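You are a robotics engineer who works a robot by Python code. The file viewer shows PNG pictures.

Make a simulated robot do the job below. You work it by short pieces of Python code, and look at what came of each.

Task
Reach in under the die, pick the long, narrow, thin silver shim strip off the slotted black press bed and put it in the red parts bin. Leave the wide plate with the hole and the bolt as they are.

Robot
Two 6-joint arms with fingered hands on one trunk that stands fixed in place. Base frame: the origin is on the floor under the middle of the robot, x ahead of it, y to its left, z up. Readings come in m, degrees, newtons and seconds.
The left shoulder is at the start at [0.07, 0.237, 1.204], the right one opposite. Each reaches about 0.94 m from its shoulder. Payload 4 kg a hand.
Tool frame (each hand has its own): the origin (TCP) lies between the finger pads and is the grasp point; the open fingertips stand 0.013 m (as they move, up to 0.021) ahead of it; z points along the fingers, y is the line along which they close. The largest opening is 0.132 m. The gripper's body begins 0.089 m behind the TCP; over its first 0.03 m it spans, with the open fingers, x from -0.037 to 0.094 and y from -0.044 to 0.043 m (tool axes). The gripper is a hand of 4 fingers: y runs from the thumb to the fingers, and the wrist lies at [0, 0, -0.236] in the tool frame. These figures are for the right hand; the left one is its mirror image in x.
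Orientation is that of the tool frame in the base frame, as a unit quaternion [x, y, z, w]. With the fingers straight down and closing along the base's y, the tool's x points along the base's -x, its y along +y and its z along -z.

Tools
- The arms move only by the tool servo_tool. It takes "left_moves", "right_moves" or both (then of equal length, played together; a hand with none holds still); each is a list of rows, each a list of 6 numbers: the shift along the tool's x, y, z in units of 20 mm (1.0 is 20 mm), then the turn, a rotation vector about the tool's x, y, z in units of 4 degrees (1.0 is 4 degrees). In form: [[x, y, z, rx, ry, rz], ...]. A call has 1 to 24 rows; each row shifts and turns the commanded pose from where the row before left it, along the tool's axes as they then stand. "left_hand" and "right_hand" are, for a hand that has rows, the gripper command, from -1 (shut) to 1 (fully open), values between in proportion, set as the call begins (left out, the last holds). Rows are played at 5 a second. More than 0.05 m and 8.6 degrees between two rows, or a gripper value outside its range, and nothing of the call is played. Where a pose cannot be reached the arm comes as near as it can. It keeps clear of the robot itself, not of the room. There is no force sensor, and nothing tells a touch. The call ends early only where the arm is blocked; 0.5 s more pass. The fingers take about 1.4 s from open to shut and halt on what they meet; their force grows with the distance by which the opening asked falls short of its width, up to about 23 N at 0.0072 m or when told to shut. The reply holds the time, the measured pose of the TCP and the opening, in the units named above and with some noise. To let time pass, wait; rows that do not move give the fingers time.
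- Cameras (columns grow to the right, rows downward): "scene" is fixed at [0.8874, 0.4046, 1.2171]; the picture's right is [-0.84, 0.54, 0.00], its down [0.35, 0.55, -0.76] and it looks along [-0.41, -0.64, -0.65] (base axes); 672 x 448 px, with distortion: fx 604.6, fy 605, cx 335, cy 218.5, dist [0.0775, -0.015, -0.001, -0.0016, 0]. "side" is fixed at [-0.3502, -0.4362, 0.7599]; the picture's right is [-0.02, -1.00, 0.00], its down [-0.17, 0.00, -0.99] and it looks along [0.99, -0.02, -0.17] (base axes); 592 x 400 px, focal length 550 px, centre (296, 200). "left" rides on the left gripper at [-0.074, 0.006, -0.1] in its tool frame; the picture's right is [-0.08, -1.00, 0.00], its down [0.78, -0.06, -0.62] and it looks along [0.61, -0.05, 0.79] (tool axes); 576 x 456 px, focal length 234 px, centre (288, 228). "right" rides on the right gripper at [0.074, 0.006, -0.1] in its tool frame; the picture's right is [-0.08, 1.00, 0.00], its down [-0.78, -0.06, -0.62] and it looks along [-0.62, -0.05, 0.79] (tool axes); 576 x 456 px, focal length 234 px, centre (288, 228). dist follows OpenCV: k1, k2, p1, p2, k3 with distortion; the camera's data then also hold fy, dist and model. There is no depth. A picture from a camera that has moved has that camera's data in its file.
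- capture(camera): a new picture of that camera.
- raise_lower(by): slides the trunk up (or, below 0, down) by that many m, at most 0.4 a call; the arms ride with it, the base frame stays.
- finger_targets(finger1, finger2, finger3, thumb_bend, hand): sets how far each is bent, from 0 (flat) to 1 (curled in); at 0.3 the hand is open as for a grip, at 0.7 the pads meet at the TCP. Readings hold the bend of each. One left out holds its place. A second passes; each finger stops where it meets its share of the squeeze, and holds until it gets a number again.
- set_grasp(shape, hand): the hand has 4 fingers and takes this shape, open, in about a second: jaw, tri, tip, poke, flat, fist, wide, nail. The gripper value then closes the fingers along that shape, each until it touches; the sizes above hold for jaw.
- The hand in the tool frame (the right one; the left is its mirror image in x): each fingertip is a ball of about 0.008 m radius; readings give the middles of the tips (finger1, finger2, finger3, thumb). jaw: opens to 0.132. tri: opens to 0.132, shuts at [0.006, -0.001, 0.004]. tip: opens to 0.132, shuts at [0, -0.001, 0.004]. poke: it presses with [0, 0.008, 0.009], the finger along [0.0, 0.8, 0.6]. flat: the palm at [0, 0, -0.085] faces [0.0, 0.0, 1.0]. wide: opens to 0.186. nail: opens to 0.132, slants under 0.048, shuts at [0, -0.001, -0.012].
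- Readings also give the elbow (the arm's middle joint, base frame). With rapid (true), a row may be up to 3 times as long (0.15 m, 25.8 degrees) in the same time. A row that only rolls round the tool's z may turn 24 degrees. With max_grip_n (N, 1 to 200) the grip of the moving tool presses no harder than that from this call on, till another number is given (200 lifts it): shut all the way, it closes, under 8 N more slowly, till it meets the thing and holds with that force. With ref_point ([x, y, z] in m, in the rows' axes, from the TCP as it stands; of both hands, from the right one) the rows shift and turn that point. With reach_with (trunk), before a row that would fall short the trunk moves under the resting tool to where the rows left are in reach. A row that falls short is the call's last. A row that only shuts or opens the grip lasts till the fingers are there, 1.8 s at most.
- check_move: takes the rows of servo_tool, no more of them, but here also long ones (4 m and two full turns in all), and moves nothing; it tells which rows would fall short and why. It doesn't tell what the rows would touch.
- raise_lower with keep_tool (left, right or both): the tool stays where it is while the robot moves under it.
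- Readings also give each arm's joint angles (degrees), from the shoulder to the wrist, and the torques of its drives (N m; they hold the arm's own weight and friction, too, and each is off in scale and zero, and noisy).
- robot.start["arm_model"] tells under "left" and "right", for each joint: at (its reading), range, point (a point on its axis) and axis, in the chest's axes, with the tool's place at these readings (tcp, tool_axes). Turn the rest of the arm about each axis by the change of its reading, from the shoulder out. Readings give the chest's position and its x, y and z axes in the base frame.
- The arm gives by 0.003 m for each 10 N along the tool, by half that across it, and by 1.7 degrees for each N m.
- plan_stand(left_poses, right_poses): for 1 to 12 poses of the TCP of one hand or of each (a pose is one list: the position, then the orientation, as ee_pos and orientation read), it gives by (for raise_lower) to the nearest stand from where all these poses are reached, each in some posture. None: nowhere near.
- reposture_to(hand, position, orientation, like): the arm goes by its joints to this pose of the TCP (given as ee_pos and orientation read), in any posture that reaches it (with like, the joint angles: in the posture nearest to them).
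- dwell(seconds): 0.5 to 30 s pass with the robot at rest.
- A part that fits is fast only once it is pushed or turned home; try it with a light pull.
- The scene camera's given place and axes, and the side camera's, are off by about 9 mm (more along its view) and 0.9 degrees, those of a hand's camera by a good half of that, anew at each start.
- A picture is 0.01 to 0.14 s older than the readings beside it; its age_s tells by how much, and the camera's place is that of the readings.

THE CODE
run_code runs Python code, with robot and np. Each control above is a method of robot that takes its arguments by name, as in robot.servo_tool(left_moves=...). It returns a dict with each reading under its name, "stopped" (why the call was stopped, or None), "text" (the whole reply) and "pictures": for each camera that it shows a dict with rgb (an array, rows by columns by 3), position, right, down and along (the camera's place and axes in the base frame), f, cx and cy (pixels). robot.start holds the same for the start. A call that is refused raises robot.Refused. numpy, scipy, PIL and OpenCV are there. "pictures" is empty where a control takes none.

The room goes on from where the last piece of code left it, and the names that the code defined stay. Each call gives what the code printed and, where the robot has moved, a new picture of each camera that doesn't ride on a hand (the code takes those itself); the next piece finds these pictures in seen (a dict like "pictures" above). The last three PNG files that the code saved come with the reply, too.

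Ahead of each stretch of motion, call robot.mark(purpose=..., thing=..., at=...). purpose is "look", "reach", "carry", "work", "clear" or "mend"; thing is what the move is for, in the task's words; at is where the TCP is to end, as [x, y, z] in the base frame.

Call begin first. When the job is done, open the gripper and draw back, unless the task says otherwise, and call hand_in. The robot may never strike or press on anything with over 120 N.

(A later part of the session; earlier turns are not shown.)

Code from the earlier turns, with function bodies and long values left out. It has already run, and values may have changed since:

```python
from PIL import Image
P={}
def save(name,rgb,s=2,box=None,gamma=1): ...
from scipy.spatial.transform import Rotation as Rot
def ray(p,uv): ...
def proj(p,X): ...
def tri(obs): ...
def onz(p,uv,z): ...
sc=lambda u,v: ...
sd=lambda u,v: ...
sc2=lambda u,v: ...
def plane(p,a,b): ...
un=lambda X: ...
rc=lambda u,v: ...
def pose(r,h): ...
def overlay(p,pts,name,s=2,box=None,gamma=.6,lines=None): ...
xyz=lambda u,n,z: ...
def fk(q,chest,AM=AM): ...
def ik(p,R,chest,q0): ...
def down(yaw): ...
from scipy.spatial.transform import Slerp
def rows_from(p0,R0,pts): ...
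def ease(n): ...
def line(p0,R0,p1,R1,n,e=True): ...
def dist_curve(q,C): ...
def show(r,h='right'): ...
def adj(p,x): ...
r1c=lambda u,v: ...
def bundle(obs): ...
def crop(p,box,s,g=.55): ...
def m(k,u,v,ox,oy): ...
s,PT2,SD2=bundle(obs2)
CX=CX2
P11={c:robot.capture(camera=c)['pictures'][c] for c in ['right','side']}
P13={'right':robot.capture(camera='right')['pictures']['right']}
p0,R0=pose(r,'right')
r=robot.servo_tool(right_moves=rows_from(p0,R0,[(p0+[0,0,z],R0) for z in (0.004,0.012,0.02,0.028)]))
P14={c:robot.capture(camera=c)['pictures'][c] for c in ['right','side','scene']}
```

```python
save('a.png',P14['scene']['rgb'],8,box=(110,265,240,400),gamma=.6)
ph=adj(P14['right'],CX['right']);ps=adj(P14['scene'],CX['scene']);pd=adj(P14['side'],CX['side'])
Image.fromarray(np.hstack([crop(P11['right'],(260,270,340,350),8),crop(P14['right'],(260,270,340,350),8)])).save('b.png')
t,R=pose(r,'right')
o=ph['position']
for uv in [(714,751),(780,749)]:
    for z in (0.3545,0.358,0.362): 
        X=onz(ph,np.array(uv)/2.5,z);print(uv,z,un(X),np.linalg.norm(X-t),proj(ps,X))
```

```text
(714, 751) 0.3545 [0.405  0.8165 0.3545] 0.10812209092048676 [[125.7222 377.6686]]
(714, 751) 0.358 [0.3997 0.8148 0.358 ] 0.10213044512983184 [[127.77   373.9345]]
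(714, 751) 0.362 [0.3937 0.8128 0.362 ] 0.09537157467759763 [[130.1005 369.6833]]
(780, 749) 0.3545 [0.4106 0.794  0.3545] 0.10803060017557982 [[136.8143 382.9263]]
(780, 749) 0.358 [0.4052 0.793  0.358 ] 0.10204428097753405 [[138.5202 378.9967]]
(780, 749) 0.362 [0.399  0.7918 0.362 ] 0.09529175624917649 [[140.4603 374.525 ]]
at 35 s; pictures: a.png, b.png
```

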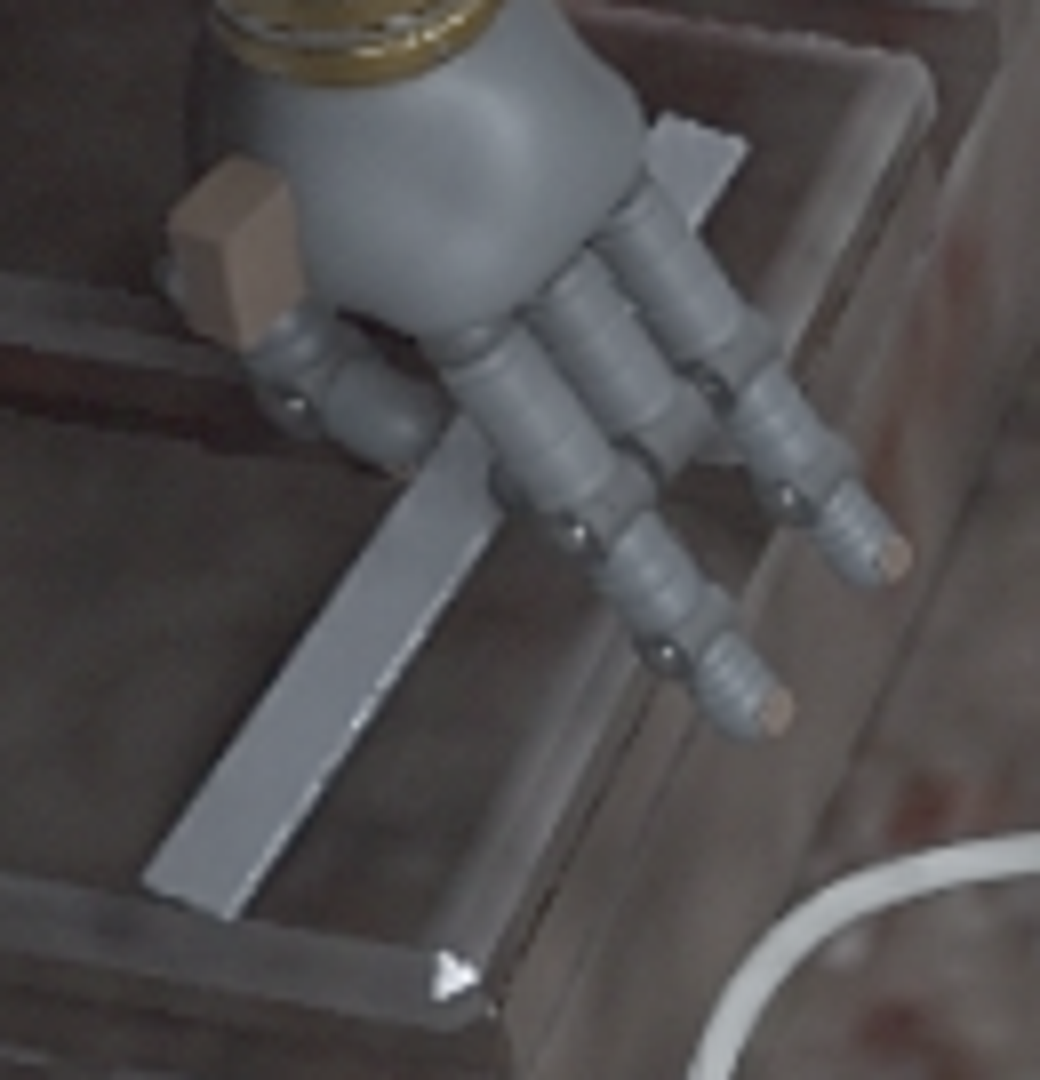

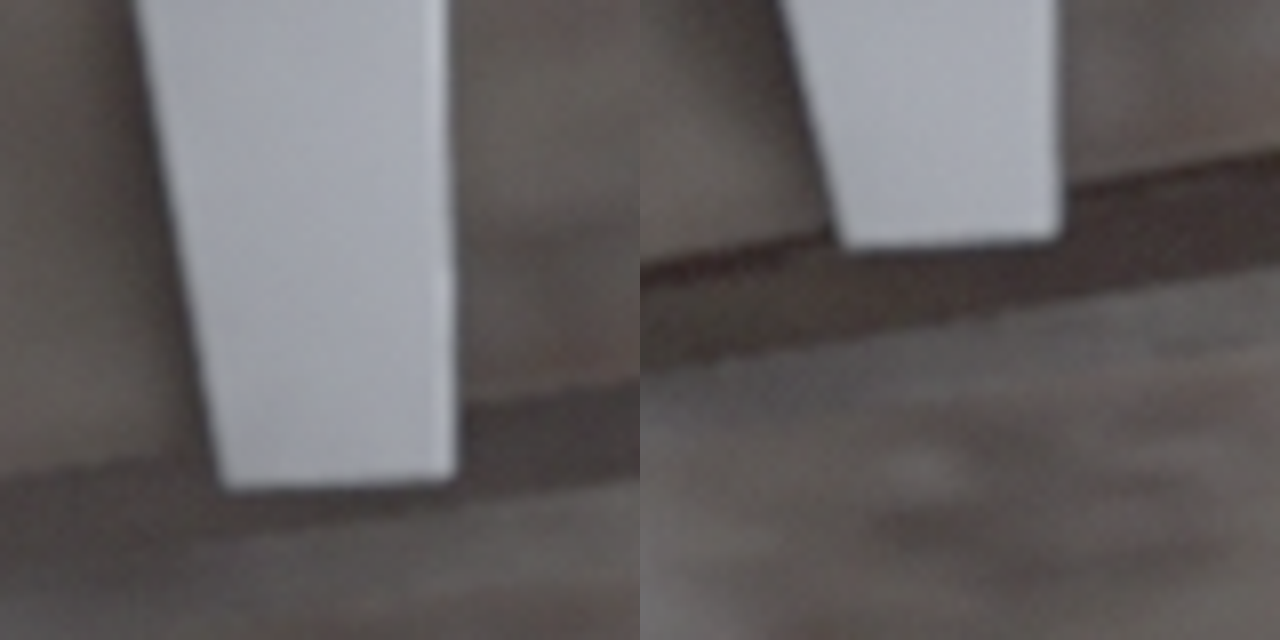

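```python
p0,R0=pose(r,'right')
robot.mark(purpose='carry',thing='silver shim strip',at=[float(p0[0]),float(p0[1]),float(p0[2]+.02)])
rows=rows_from(p0,R0,[(p0+[0,0,z],R0) for z in (0,0,0,0.004,0.012,0.02)])
r=robot.servo_tool(right_moves=rows,right_hand=-1,max_grip_n=12);show(r)
P15={c:robot.capture(camera=c)['pictures'][c] for c in ['right','side','scene']}
save('a.png',P15['right']['rgb'],2.5,gamma=.6)
save('b.png',P15['side']['rgb'],12,box=(190,235,300,315),gamma=.6)
save('c.png',P15['scene']['rgb'],8,box=(110,255,240,390),gamma=.6)
```

```text
t 37.0 stopped None pos [0.7692, -0.3342, 0.3943] [0.3076 0.7802 0.3943] q [-0.28, 0.96, 0.003, 0.021] w 0.0132
 tips [[0.0238, 0.0854, 0.0004], [0.0007, 0.0143, -0.0109], [-0.0237, 0.0885, -0.0011], [0.0, -0.0184, -0.0105]] bend [0.17, 0.72, 0.15, 0.55]
 joints [77.2, 8.6, 0.0, 25.4, 3.3, -100.7, -130.2] tq [20.97, 1.42, -0.5, 11.07, 0.18, -0.11, -0.12] chest [0.0001, 0.0015, 0.6313] elbow [0.0948 0.5042 0.5865]
at 37 s; pictures: scene, side, a.png, b.png, c.png
```

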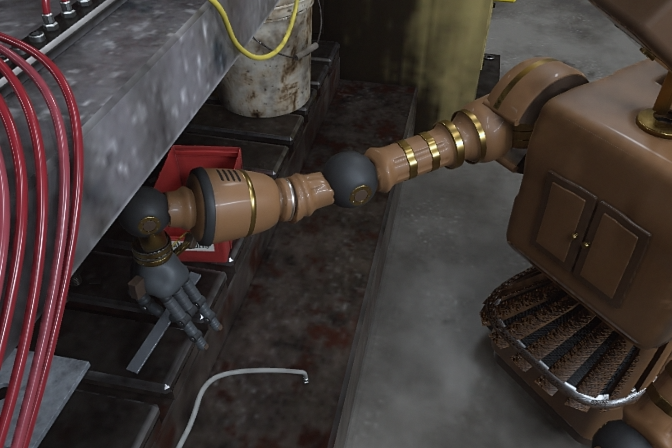

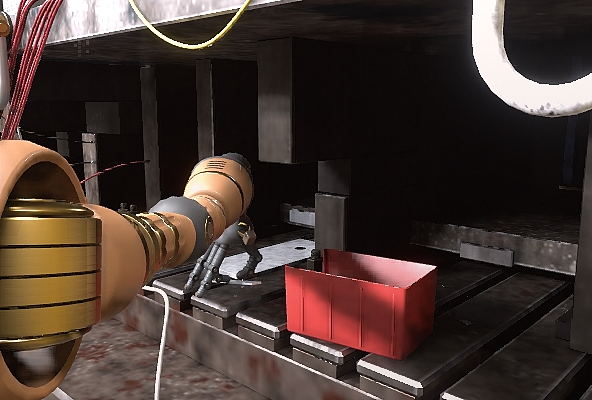

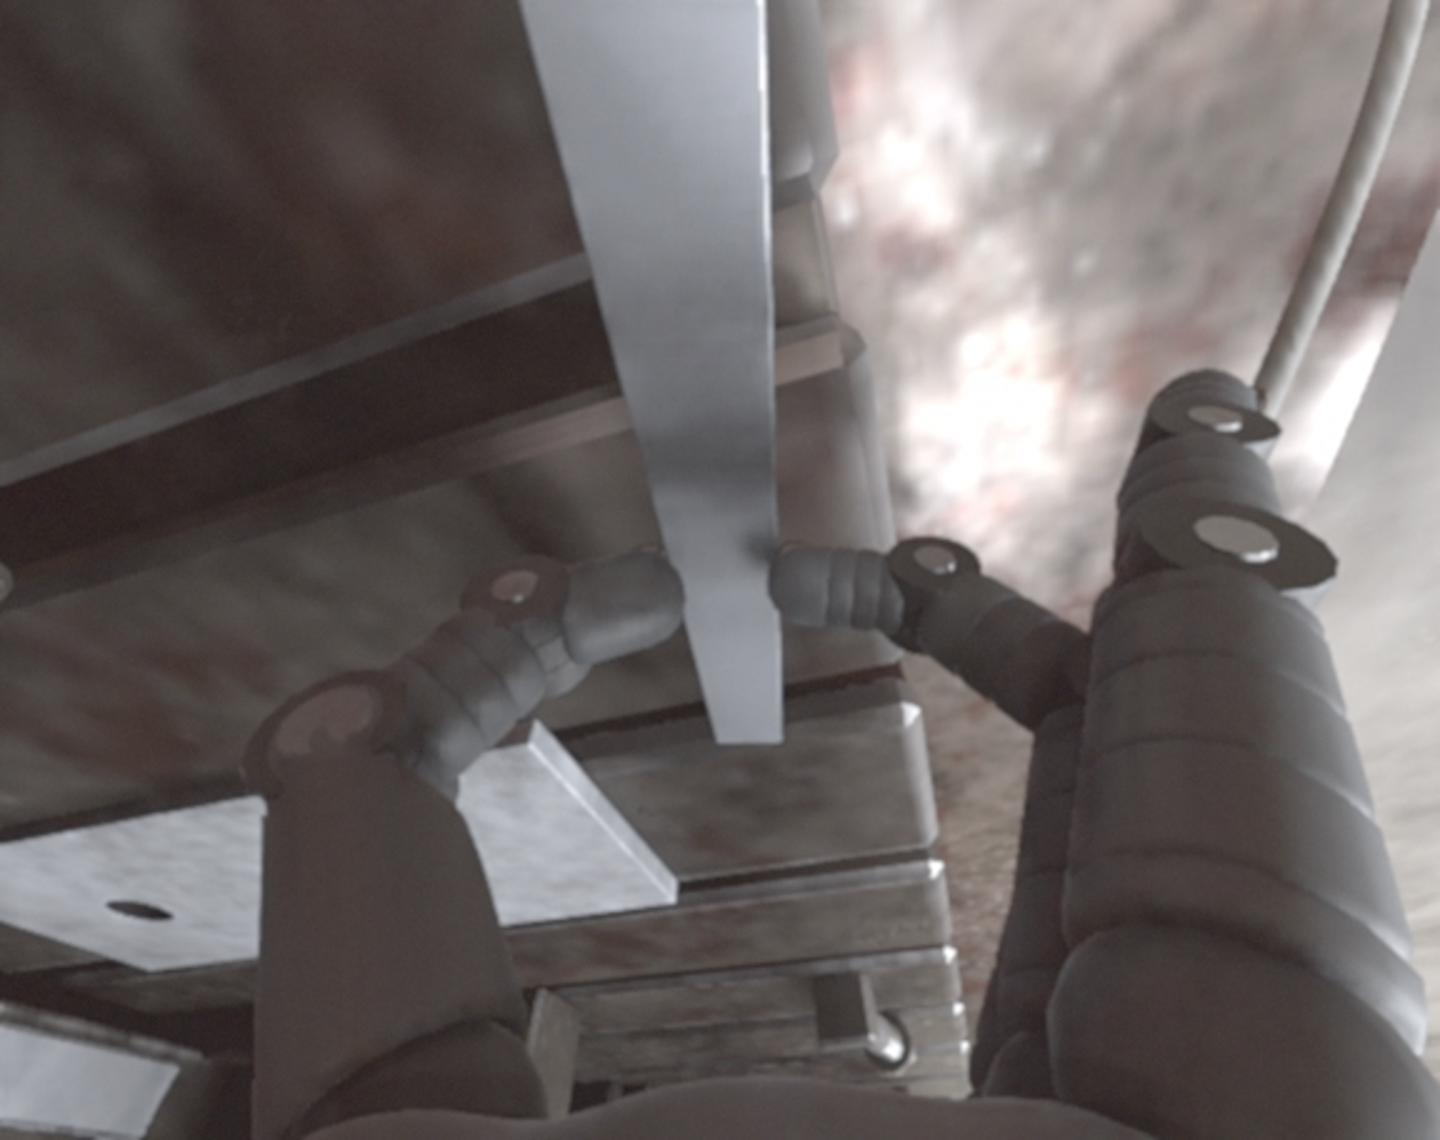

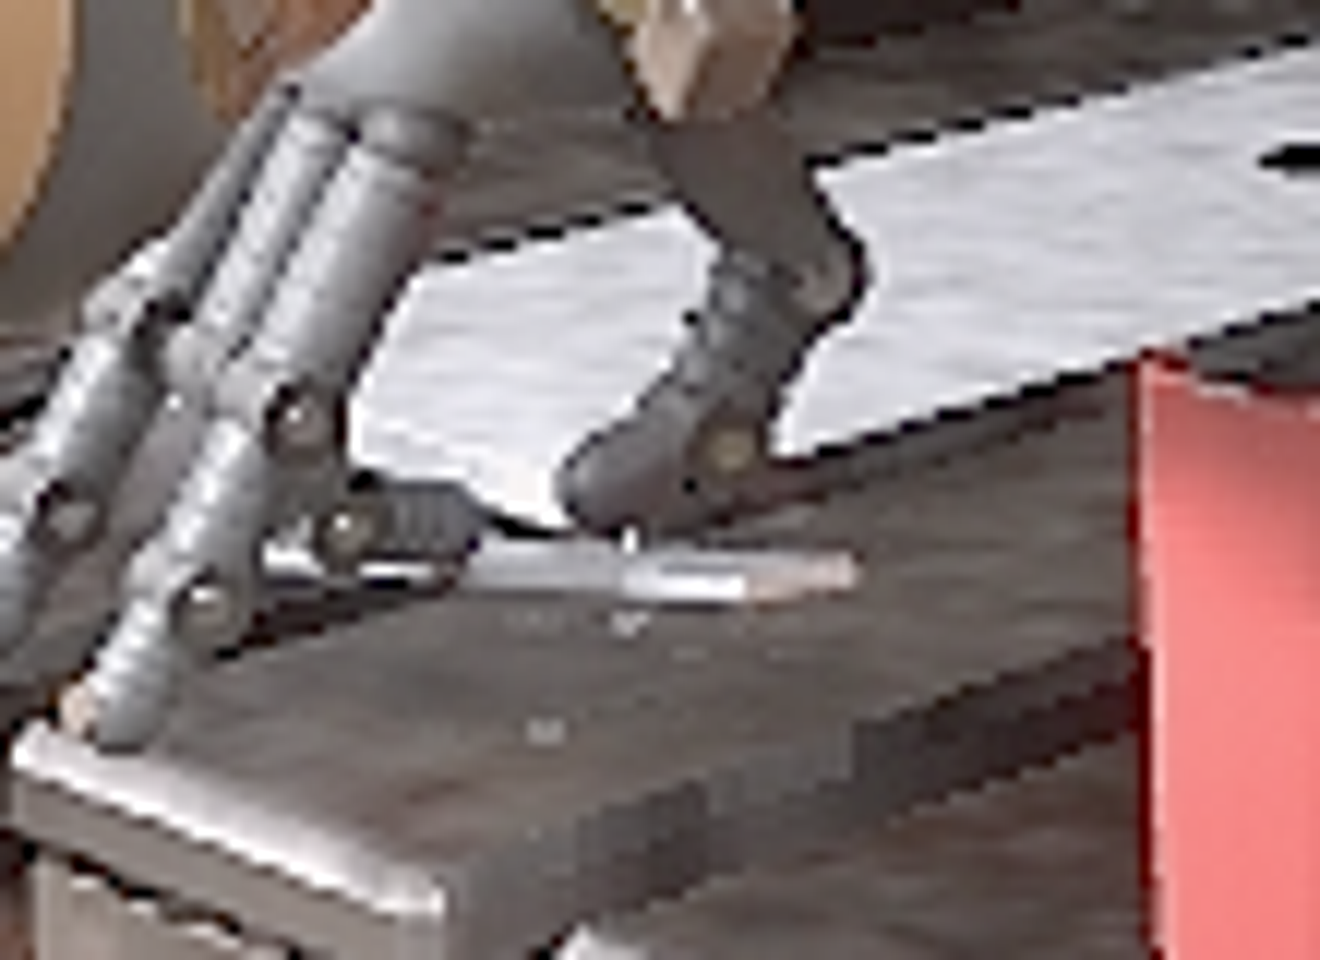

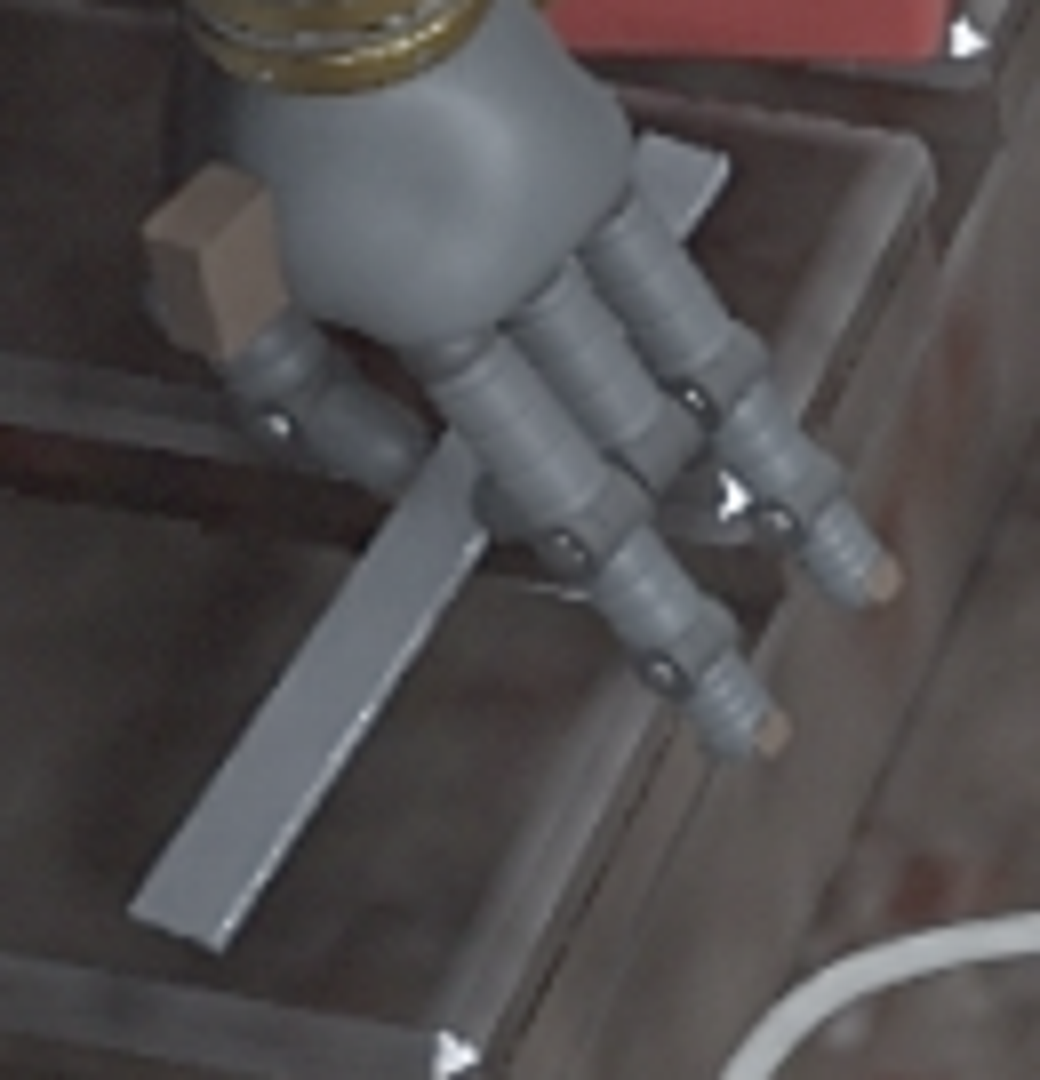

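```python
t,R=pose(r,'right')
ph=adj(P15['right'],CX['right']);ps=adj(P15['scene'],CX['scene']);pd=adj(P15['side'],CX['side'])
def onx(uv,x):
    o,d_=ray(ph,np.array(uv)/2.5);o=R.inv().apply(o-t);d_=R.inv().apply(d_);return o+d_*(x-o[0])/d_[0]
for k,uv,x in [('thumb prox',(322,718),.013),('thumb prox edge',(243,765),.012),('thumb dist',(514,585),.011),('f2 dist',(935,560),.01),('f1 dist',(1216,418),.033),('f1 dist edge',(1280,428),.033),('f1 prox',(1237,538),.034),('f1 prox edge',(1337,568),.034)]:
    print(k,onx(uv,x))
tl=lambda X:R.inv().apply(X-t)
S15=lambda u,v:(110+u/8,255+v/8);D15=lambda u,v:(190+u/12,235+v/12)
fi,_=tri([(ph,np.array((718,743))/2.5),(ps,S15(128,908))]);fo,_=tri([(ph,np.array((783,742))/2.5),(ps,S15(216,945))])
ni,e1=tri([(pd,D15(853,553)),(ps,S15(643,130))]);no,e2=tri([(pd,D15(742,580)),(ps,S15(725,157))])
print(tl(fi),tl(fo),tl(ni),tl(no),e1,e2,np.linalg.norm((fi+fo-ni-no)/2))
X,e=tri([(pd,D15(830,285)),(ph,np.array((322,718))/2.5)]);print('thumb prox tri',tl(X),e)
X,e=tri([(pd,D15(297,425)),(ph,np.array((1237,538))/2.5)]);print('f1 prox tri',tl(X),e)
for k in ['bin_top_front_out','bin_top_front_in','bin_top_back_in','bin_top_back_out']: print(k,PT2[k])
BC=np.mean([PT2[k] for k in ['bin_top_front_out','bin_top_front_in','bin_top_back_in','bin_top_back_out']],0)
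bd=(PT2['bin_top_front_out']+PT2['bin_top_front_in']-PT2['bin_top_back_in']-PT2['bin_top_back_out'])/2
print(BC,un(BC),np.linalg.norm(bd),np.degrees(np.arctan2(bd[1],bd[0])))
save('a.png',P['scene']['rgb'],8,box=(135,135,255,272),gamma=.7)
```

```text
thumb prox [ 0.013  -0.0554 -0.0481]
thumb prox edge [ 0.012  -0.0632 -0.0544]
thumb dist [ 0.011  -0.0373 -0.0189]
f2 dist [ 0.01    0.0363 -0.0186]
f1 dist [ 0.033   0.0728 -0.0192]
f1 dist edge [ 0.033   0.0785 -0.0236]
f1 prox [ 0.034   0.0555 -0.0487]
f1 prox edge [ 0.034   0.061  -0.0544]
[-0.0975 -0.011   0.0232] [-0.0977  0.0114  0.0224] [ 0.0947 -0.0162 -0.0291] [ 0.0956  0.0054 -0.0288] [0.0002 0.0002] [0.0002 0.0002] 0.19967381938892054
thumb prox tri [ 0.0064 -0.0625 -0.0429] [0.0006 0.0006]
f1 prox tri [ 0.0337  0.0561 -0.0468] [0.0011 0.0011]
bin_top_front_out [ 0.6128 -0.4468  0.4767]
bin_top_front_in [ 0.728  -0.5257  0.4771]
bin_top_back_in [ 0.595  -0.7195  0.4773]
bin_top_back_out [ 0.476  -0.6363  0.4768]
[ 0.603  -0.5821  0.477 ] [0.0148 0.838  0.477 ] 0.2343885217456483 54.86937574800651
at 37 s; pictures: a.png
```

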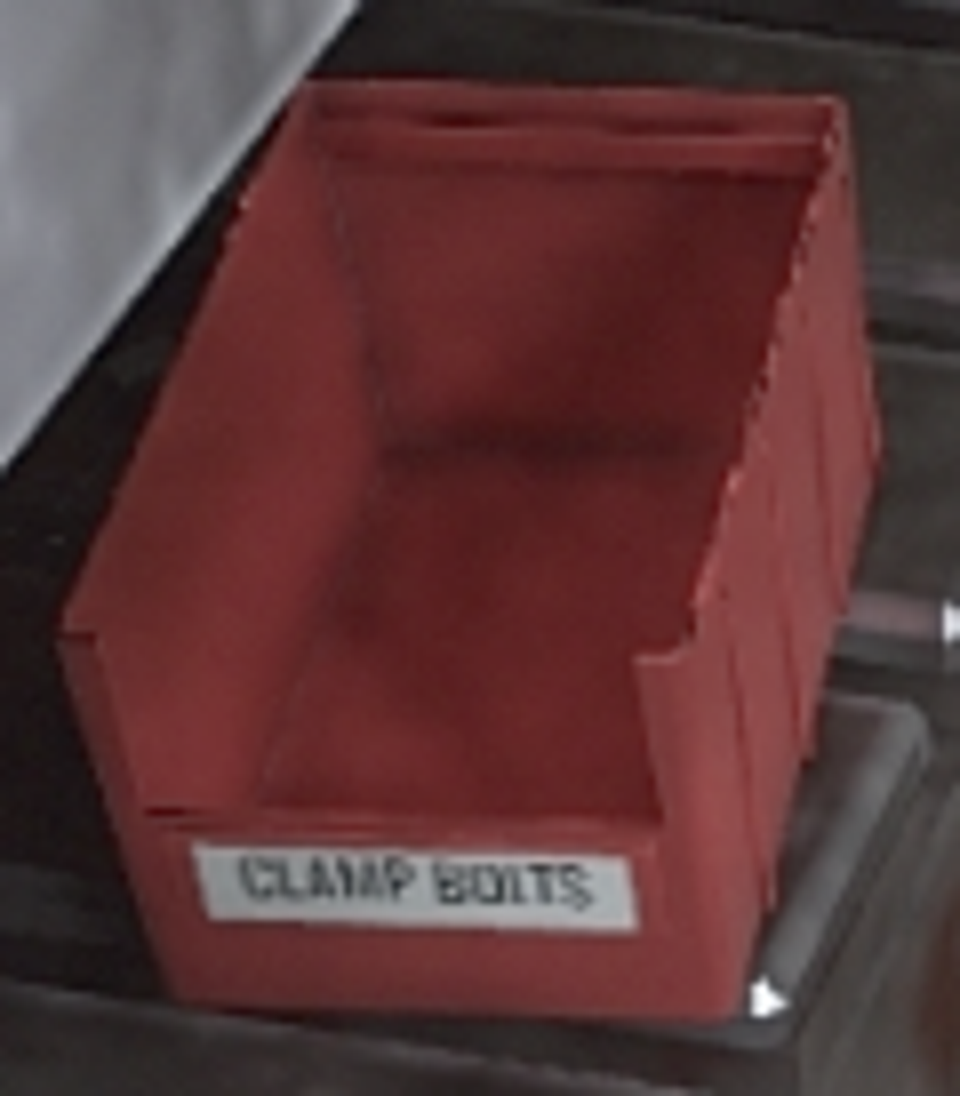

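```python
SL=np.array([tl(fi),tl(fo),tl(no),tl(ni)])
p0,R0=pose(r,'right')
robot.mark(purpose='carry',thing='silver shim strip',at=[float(p0[0]),float(p0[1]),float(p0[2]+.135)])
r=robot.raise_lower(by=0.135);show(r)
P16={c:robot.capture(camera=c)['pictures'][c] for c in ['right']}
p0,R0=pose(r,'right')
overlay(adj(P16['right'],CX['right']),p0+R0.apply(SL[:2]),'a.png',2,gamma=.6)
bd_=bd/np.linalg.norm(bd);bn=np.array([bd_[1],-bd_[0],0])
RB=down(56)*Rot.from_euler('x',15,degrees=True)*Rot.from_euler('y',-2.5,degrees=True)
H=BC+0.009*bn;H[2]=0.523
sl=Slerp([0,1],Rot.concatenate([R0,RB]))
ctrl=xyz(0.17,0.775,0.535)
pts=[((1-s_)**2*p0+2*s_*(1-s_)*ctrl+s_**2*H,sl(min(1,s_*1.15))) for s_ in ease(14)]
q=r['right_joint angles'];ch=np.array(r['chest position'])
for p,R in pts+[(np.r_[H[:2],z],RB) for z in (.46,.385)]:
    q,e=ik(p,R,ch,q);J,_=fk(q,ch);print(un(p),q.round(0),round(e,4),'elbow',un(J[3]),'wrist',un(J[5]),'low',(p+R.apply(SL))[:,2].min().round(3))
rows=rows_from(p0,R0,pts)
print(robot.check_move(right_moves=rows)['text'].split('\n')[:3])
```

```text
t 39.2 stopped None pos [0.7691, -0.3328, 0.5265] [0.3085 0.7792 0.5265] q [-0.28, 0.96, 0.003, 0.02] w 0.0131
 tips [[0.0231, 0.0861, 0.0005], [0.0007, 0.0143, -0.0109], [-0.0237, 0.0885, -0.0011], [0.0, -0.0184, -0.0105]] bend [0.17, 0.72, 0.15, 0.55]
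 joints [77.9, 8.6, 0.0, 24.5, 3.2, -100.5, -130.2] tq [21.68, 1.4, -0.73, 12.07, 0.19, -0.17, -0.12] chest [0.0008, 0.0001, 0.7643] elbow [0.0946 0.5066 0.7183]
[0.2966 0.7789 0.5272] [  73.    9.    0.   34.    4. -105. -132.] 0.0 elbow [0.0872 0.5038 0.6916] wrist [0.2875 0.7728 0.7632] low 0.508
[0.2809 0.7791 0.528 ] [  69.   11.    0.   42.    4. -108. -133.] 0.0 elbow [0.0768 0.5039 0.6676] wrist [0.2717 0.7693 0.7639] low 0.51
[0.2621 0.7799 0.5288] [  65.   12.    0.   50.    5. -111. -136.] 0.0 elbow [0.0638 0.5046 0.6466] wrist [0.2524 0.7657 0.7644] low 0.511
[0.2406 0.7816 0.5294] [  62.   14.    0.   56.    7. -113. -138.] 0.0 elbow [0.048  0.506  0.6283] wrist [0.2304 0.7624 0.7647] low 0.511
[0.2171 0.7845 0.5299] [  59.   17.    0.   62.    9. -115. -141.] 0.0003 elbow [0.0295 0.5082 0.6127] wrist [0.206  0.7601 0.7645] low 0.512
[0.1921 0.7886 0.53  ] [  56.   20.    0.   67.   11. -115. -144.] 0.0047 elbow [0.0074 0.5113 0.5994] wrist [0.1792 0.7598 0.7617] low 0.512
[0.1662 0.794  0.5299] [  52.   23.    0.   72.   14. -115. -146.] 0.0059 elbow [-0.0179  0.5145  0.5884] wrist [0.1506 0.7591 0.7599] low 0.511
[0.1401 0.8006 0.5294] [  50.   27.    0.   75.   18. -115. -148.] 0.004 elbow [-0.0438  0.518   0.5817] wrist [0.1229 0.7594 0.7593] low 0.511
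[0.1144 0.8082 0.5286] [  48.   30.    0.   77.   21. -115. -151.] 0.0 elbow [-0.0681  0.5215  0.5793] wrist [0.0974 0.7617 0.7597] low 0.509
[0.0898 0.8165 0.5276] [  45.   34.    0.   79.   25. -113. -153.] 0.0 elbow [-0.0948  0.524   0.5783] wrist [0.0709 0.765  0.7575] low 0.508
[0.067  0.825  0.5264] [  43.   38.    0.   80.   29. -111. -155.] 0.0 elbow [-0.12    0.5257  0.5797] wrist [0.0462 0.7691 0.7551] low 0.506
[0.0466 0.8333 0.5252] [  42.   41.    0.   80.   32. -109. -156.] 0.0 elbow [-0.1402  0.5271  0.5835] wrist [0.0249 0.7753 0.7532] low 0.505
[0.0295 0.8408 0.524 ] [  41.   43.    0.   79.   34. -108. -157.] 0.0 elbow [-0.1542  0.5286  0.5884] wrist [0.0078 0.7828 0.752 ] low 0.504
[0.0163 0.8468 0.523 ] [  40.   45.    0.   78.   35. -107. -158.] 0.0 elbow [-0.1642  0.5295  0.5924] wrist [-0.0054  0.7888  0.751 ] low 0.503
[0.0163 0.8468 0.46  ] [  34.   44.    0.   77.   35. -100. -158.] 0.0 elbow [-0.1732  0.5142  0.5695] wrist [-0.0054  0.7888  0.688 ] low 0.44
[0.0163 0.8468 0.385 ] [  29.   41.    0.   72.   34.  -91. -159.] 0.0 elbow [-0.1726  0.497   0.5455] wrist [-0.0054  0.7888  0.613 ] low 0.365
['right hand would fall short: row 6, 7 (row 6: joint 5 at its end (1 is at the shoulder); short by 0.016 m and 2.0 degrees; another posture of the arm reaches the last pose; with reach_with the robot looks for a place from which the rows are in reach)', 'right fingertips at the last pose, as now bent (base frame): [[0.529, -0.563, 0.5], [0.597, -0.581, 0.531], [0.552, -0.522, 0.503], [0.623, -0.598, 0.539]]']
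at 39 s; pictures: scene, side, a.png
```

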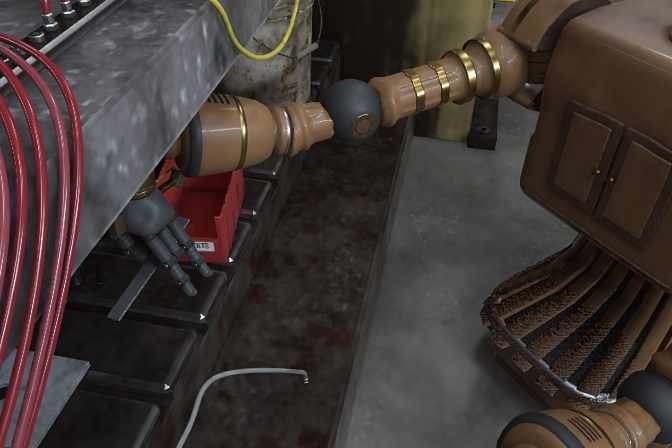

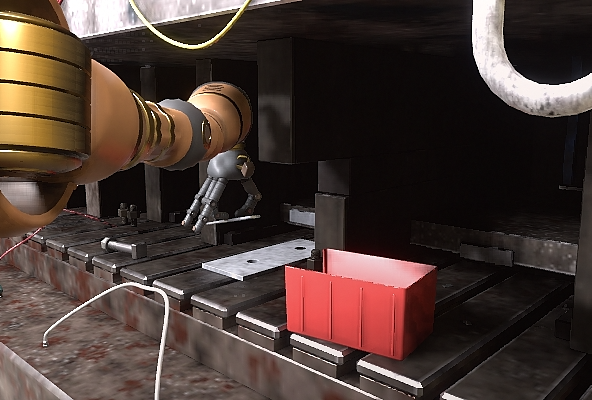

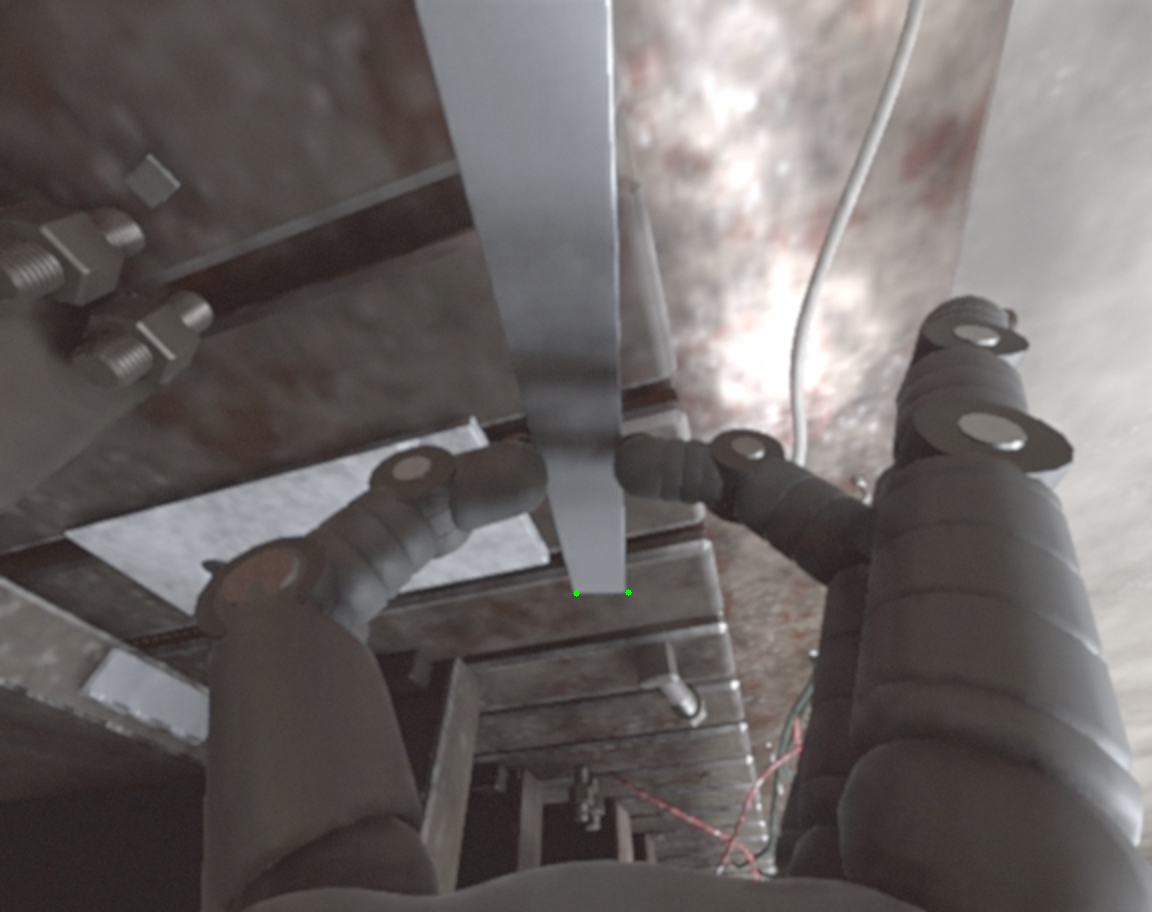

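```python
ctrl=xyz(0.17,0.805,0.526)
pts=[]
for s_ in ease(14):
    a=min(1,s_/0.55);a=a*a*(3-2*a)*0.5+a*0.5
    Rk=down(32.5+(56-32.5)*s_)*Rot.from_euler('x',15*a,degrees=True)*Rot.from_euler('y',-2.5,degrees=True)
    pts.append(((1-s_)**2*p0+2*s_*(1-s_)*ctrl+s_**2*H,Rk))
q=r['right_joint angles']
for p,R in pts:
    q,e=ik(p,R,ch,q);J,_=fk(q,ch);print(un(p),q.round(0),round(e,4),'wrist',un(J[5]),'thumb side',un(p+R.apply([0,-.06,-.11])))
rows=rows_from(p0,R0,pts)
txt=robot.check_move(right_moves=rows)['text'];print(txt.split('\n')[0])
if txt.startswith('every row is in reach'):
    robot.mark(purpose='carry',thing='silver shim strip',at=[float(v) for v in H])
    r=robot.servo_tool(right_moves=rows);show(r)
    P17={c:robot.capture(camera=c)['pictures'][c] for c in ['right','side','scene']}
    t,R=pose(r,'right')
    RIM=[PT2[k] for k in ['bin_top_front_out','bin_top_front_in','bin_top_back_in','bin_top_back_out']]
    save('a.png',P17['right']['rgb'],2.5,gamma=.6)
    save('b.png',P17['side']['rgb'],5,box=(250,150,470,370),gamma=.6)
    save('c.png',P17['scene']['rgb'],6,box=(120,90,290,275),gamma=.6)
```

```text
[0.2966 0.7814 0.5265] [  74.    9.    0.   32.    4. -104. -132.] 0.0 wrist [0.2871 0.7765 0.7625] thumb side [0.2802 0.8379 0.6371]
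[0.2809 0.7844 0.5264] [  70.   11.    0.   39.    4. -107. -134.] 0.0 wrist [0.2722 0.7745 0.7623] thumb side [0.2663 0.8388 0.6383]
[0.2621 0.7882 0.5263] [  66.   12.    0.   47.    4. -109. -136.] 0.0 wrist [0.2543 0.7708 0.7618] thumb side [0.2495 0.8393 0.64  ]
[0.2406 0.7926 0.5261] [  62.   14.    0.   55.    5. -111. -138.] 0.0 wrist [0.2335 0.7653 0.7607] thumb side [0.2302 0.8391 0.642 ]
[0.2171 0.7976 0.5259] [  58.   16.    0.   62.    5. -112. -141.] 0.0 wrist [0.21   0.7592 0.759 ] thumb side [0.2087 0.8388 0.644 ]
[0.1921 0.8031 0.5257] [  55.   19.    0.   68.    7. -112. -144.] 0.0 wrist [0.1842 0.7539 0.7567] thumb side [0.1855 0.8388 0.6456]
[0.1662 0.809  0.5254] [  51.   22.    0.   73.    9. -112. -146.] 0.0 wrist [0.1567 0.7512 0.7543] thumb side [0.161  0.8403 0.6466]
[0.1401 0.8151 0.525 ] [  49.   26.    0.   76.   13. -112. -148.] 0.0 wrist [0.1284 0.7543 0.7531] thumb side [0.136  0.8448 0.6467]
[0.1144 0.8214 0.5247] [  47.   30.    0.   77.   18. -112. -150.] 0.0 wrist [0.1006 0.761  0.7527] thumb side [0.1114 0.8511 0.6464]
[0.0898 0.8275 0.5243] [  45.   34.    0.   78.   22. -111. -152.] 0.0 wrist [0.0739 0.7676 0.7523] thumb side [0.0878 0.8573 0.646 ]
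[0.067  0.8334 0.5239] [  44.   37.    0.   79.   26. -110. -153.] 0.0 wrist [0.0492 0.774  0.752 ] thumb side [0.0659 0.8632 0.6456]
[0.0466 0.8387 0.5236] [  42.   40.    0.   79.   30. -109. -155.] 0.0 wrist [0.0273 0.7798 0.7516] thumb side [0.0463 0.8686 0.6453]
[0.0295 0.8433 0.5233] [  41.   43.    0.   78.   33. -108. -157.] 0.0 wrist [0.0088 0.7849 0.7513] thumb side [0.0299 0.8731 0.6449]
[0.0163 0.8468 0.523 ] [  40.   45.    0.   78.   35. -107. -158.] 0.0 wrist [-0.0054  0.7888  0.751 ] thumb side [0.0172 0.8767 0.6447]
every row is in reach
t 42.5 stopped None pos [0.6099, -0.5896, 0.5239] [0.0144 0.8482 0.5239] q [-0.469, 0.874, -0.104, 0.078] w 0.0121
 tips [[0.0234, 0.0862, -0.0004], [-0.0003, 0.0146, -0.0101], [-0.0237, 0.0885, -0.0011], [-0.0004, -0.0176, -0.0118]] bend [0.16, 0.71, 0.15, 0.55]
 joints [40.9, 45.1, 0.0, 77.6, 35.2, -107.0, -158.3] tq [13.87, 11.08, -0.47, 8.4, 0.06, 0.29, -0.16] chest [0.0006, -0.0, 0.7644] elbow [-0.1666  0.5316  0.595 ]
at 43 s; pictures: scene, side, a.png, b.png, c.png
```

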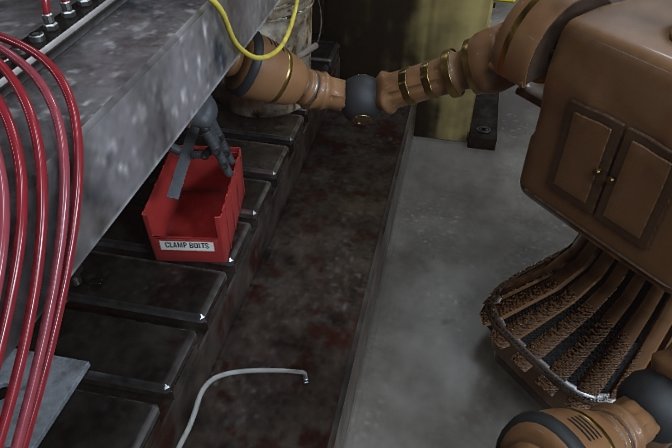

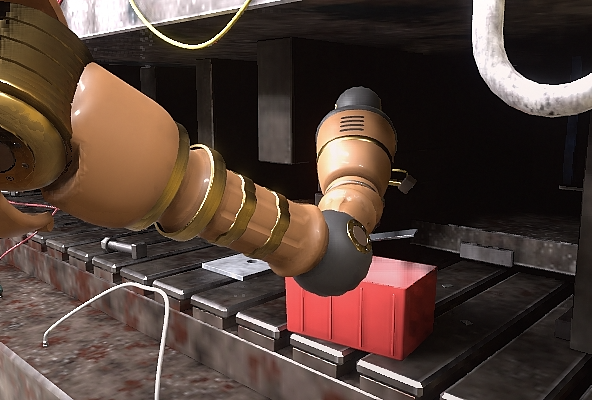

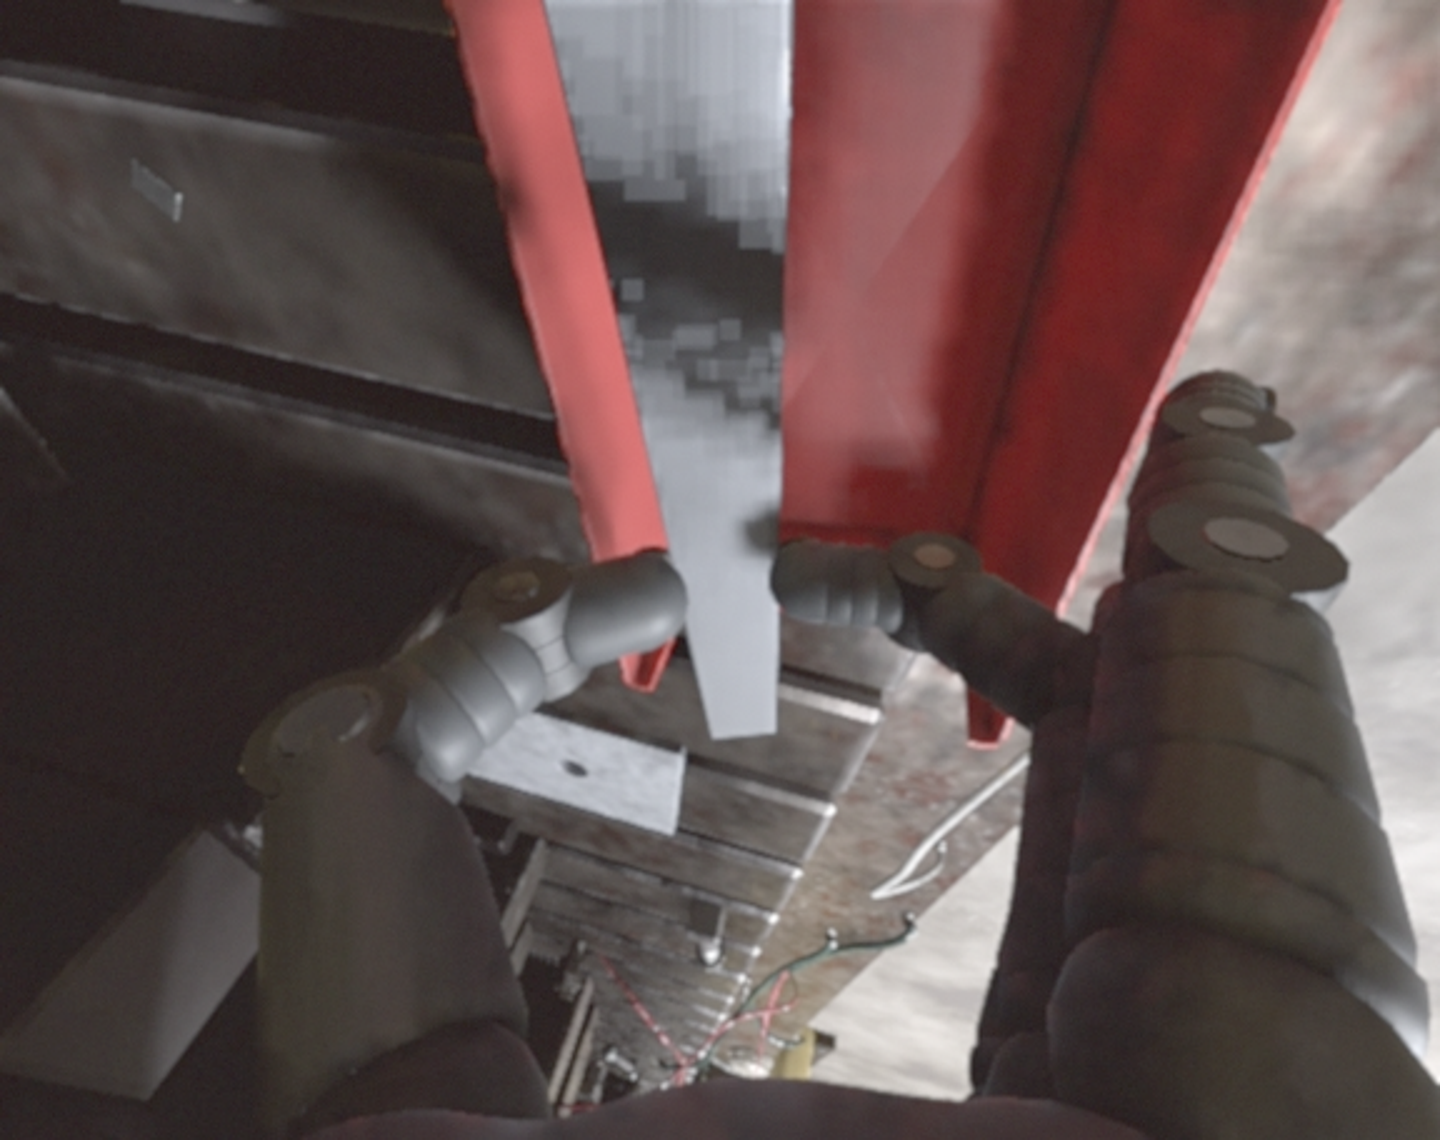

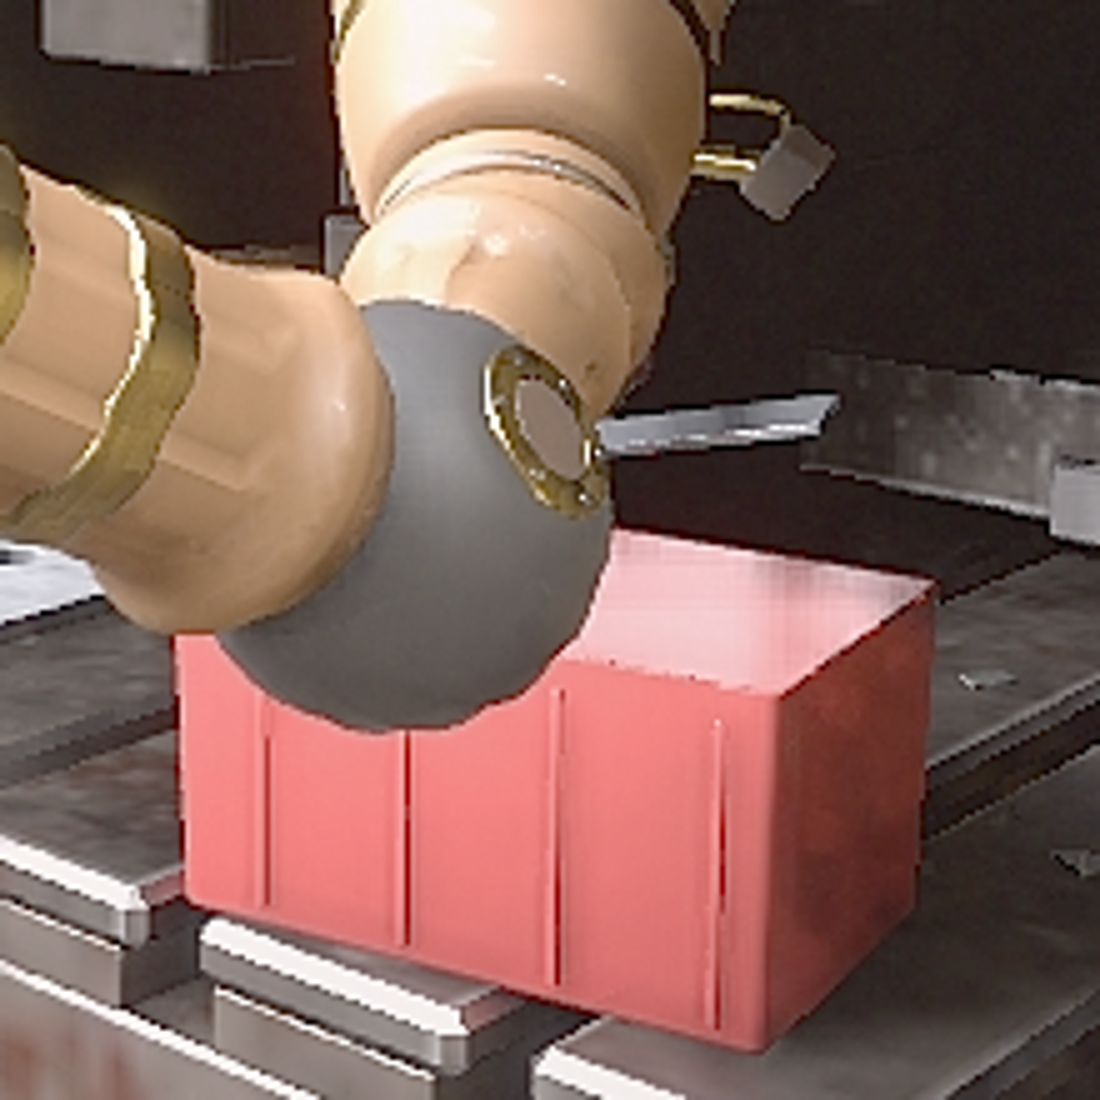

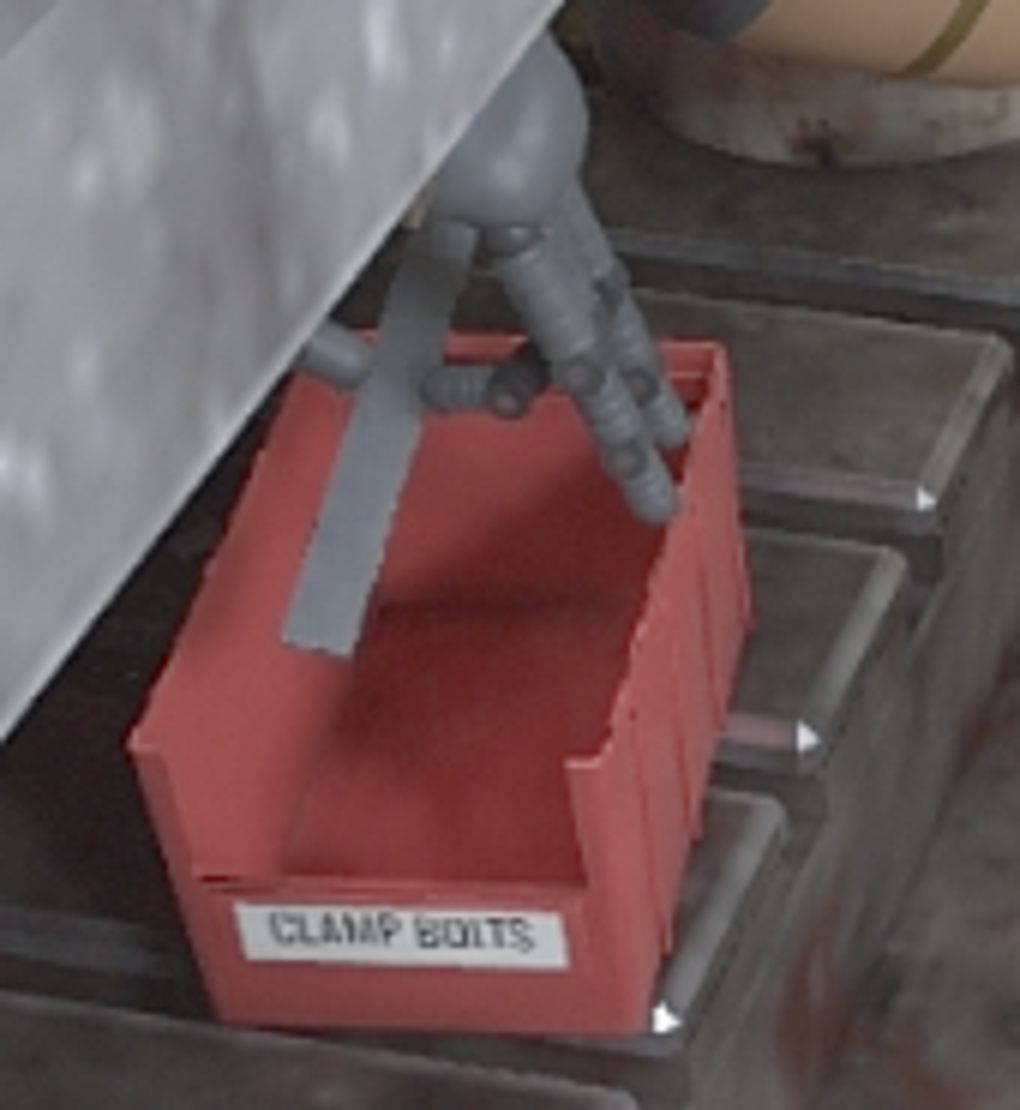

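```python
ph=adj(P17['right'],CX['right'])
bf=lambda X:np.array([(X-BC)@bd_,(X-BC)@bn,X[2]])
for k,uv,z in [('in rim',(449,0),.477),('in rim',(592,560),.477),('in corner',(625,685),.477),('out rim',(1338,0),.477),('out rim',(1062,612),.477),('out corner',(999,747),.477),('floor out',(1112,0),.354),('floor out front',(972,532),.354),('floor front',(785,522),.354)]:
    print(k,bf(onz(ph,np.array(uv)/2.5,z)))
ps=adj(P17['scene'],CX['scene'])
for uv in [(388,452),(600,445)]: print('floor back',bf(onz(ps,(135+uv[0]/8,135+uv[1]/8),.354)))
robot.mark(purpose='carry',thing='silver shim strip',at=[float(v) for v in H])
r=robot.finger_targets(finger1=0.48,finger3=0.48,hand='right');show(r)
P18={c:robot.capture(camera=c)['pictures'][c] for c in ['right','side','scene']}
save('a.png',P18['right']['rgb'],2.5,gamma=.6)
save('c.png',P18['scene']['rgb'],6,box=(120,90,290,275),gamma=.6)
```

```text
in rim [-0.0924  0.073   0.477 ]
in rim [0.0482 0.0745 0.477 ]
in corner [0.118  0.0748 0.477 ]
out rim [-0.0813 -0.074   0.477 ]
out rim [ 0.0457 -0.074   0.477 ]
out corner [ 0.1158 -0.0734  0.477 ]
floor out [-0.0868 -0.0682  0.354 ]
floor out front [ 0.1096 -0.0699  0.354 ]
floor front [0.1152 0.0269 0.354 ]
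floor back [-0.1119  0.0703  0.354 ]
floor back [-0.118   0.0107  0.354 ]
t 43.5 stopped None pos [0.61, -0.5896, 0.5241] [0.0144 0.8482 0.5241] q [-0.469, 0.874, -0.104, 0.078] w 0.0897
 tips [[0.0229, 0.0832, 0.002], [0.0, 0.0144, -0.0094], [-0.0228, 0.0789, 0.0037], [-0.0004, -0.0176, -0.0118]] bend [0.21, 0.71, 0.25, 0.55]
 joints [40.9, 45.1, 0.0, 77.6, 35.1, -107.0, -158.3] tq [13.7, 11.17, -0.3, 9.02, 0.14, 0.31, -0.12] chest [0.0007, -0.0, 0.7644] elbow [-0.1647  0.5318  0.5932]
at 44 s; pictures: scene, side, a.png, c.png
```

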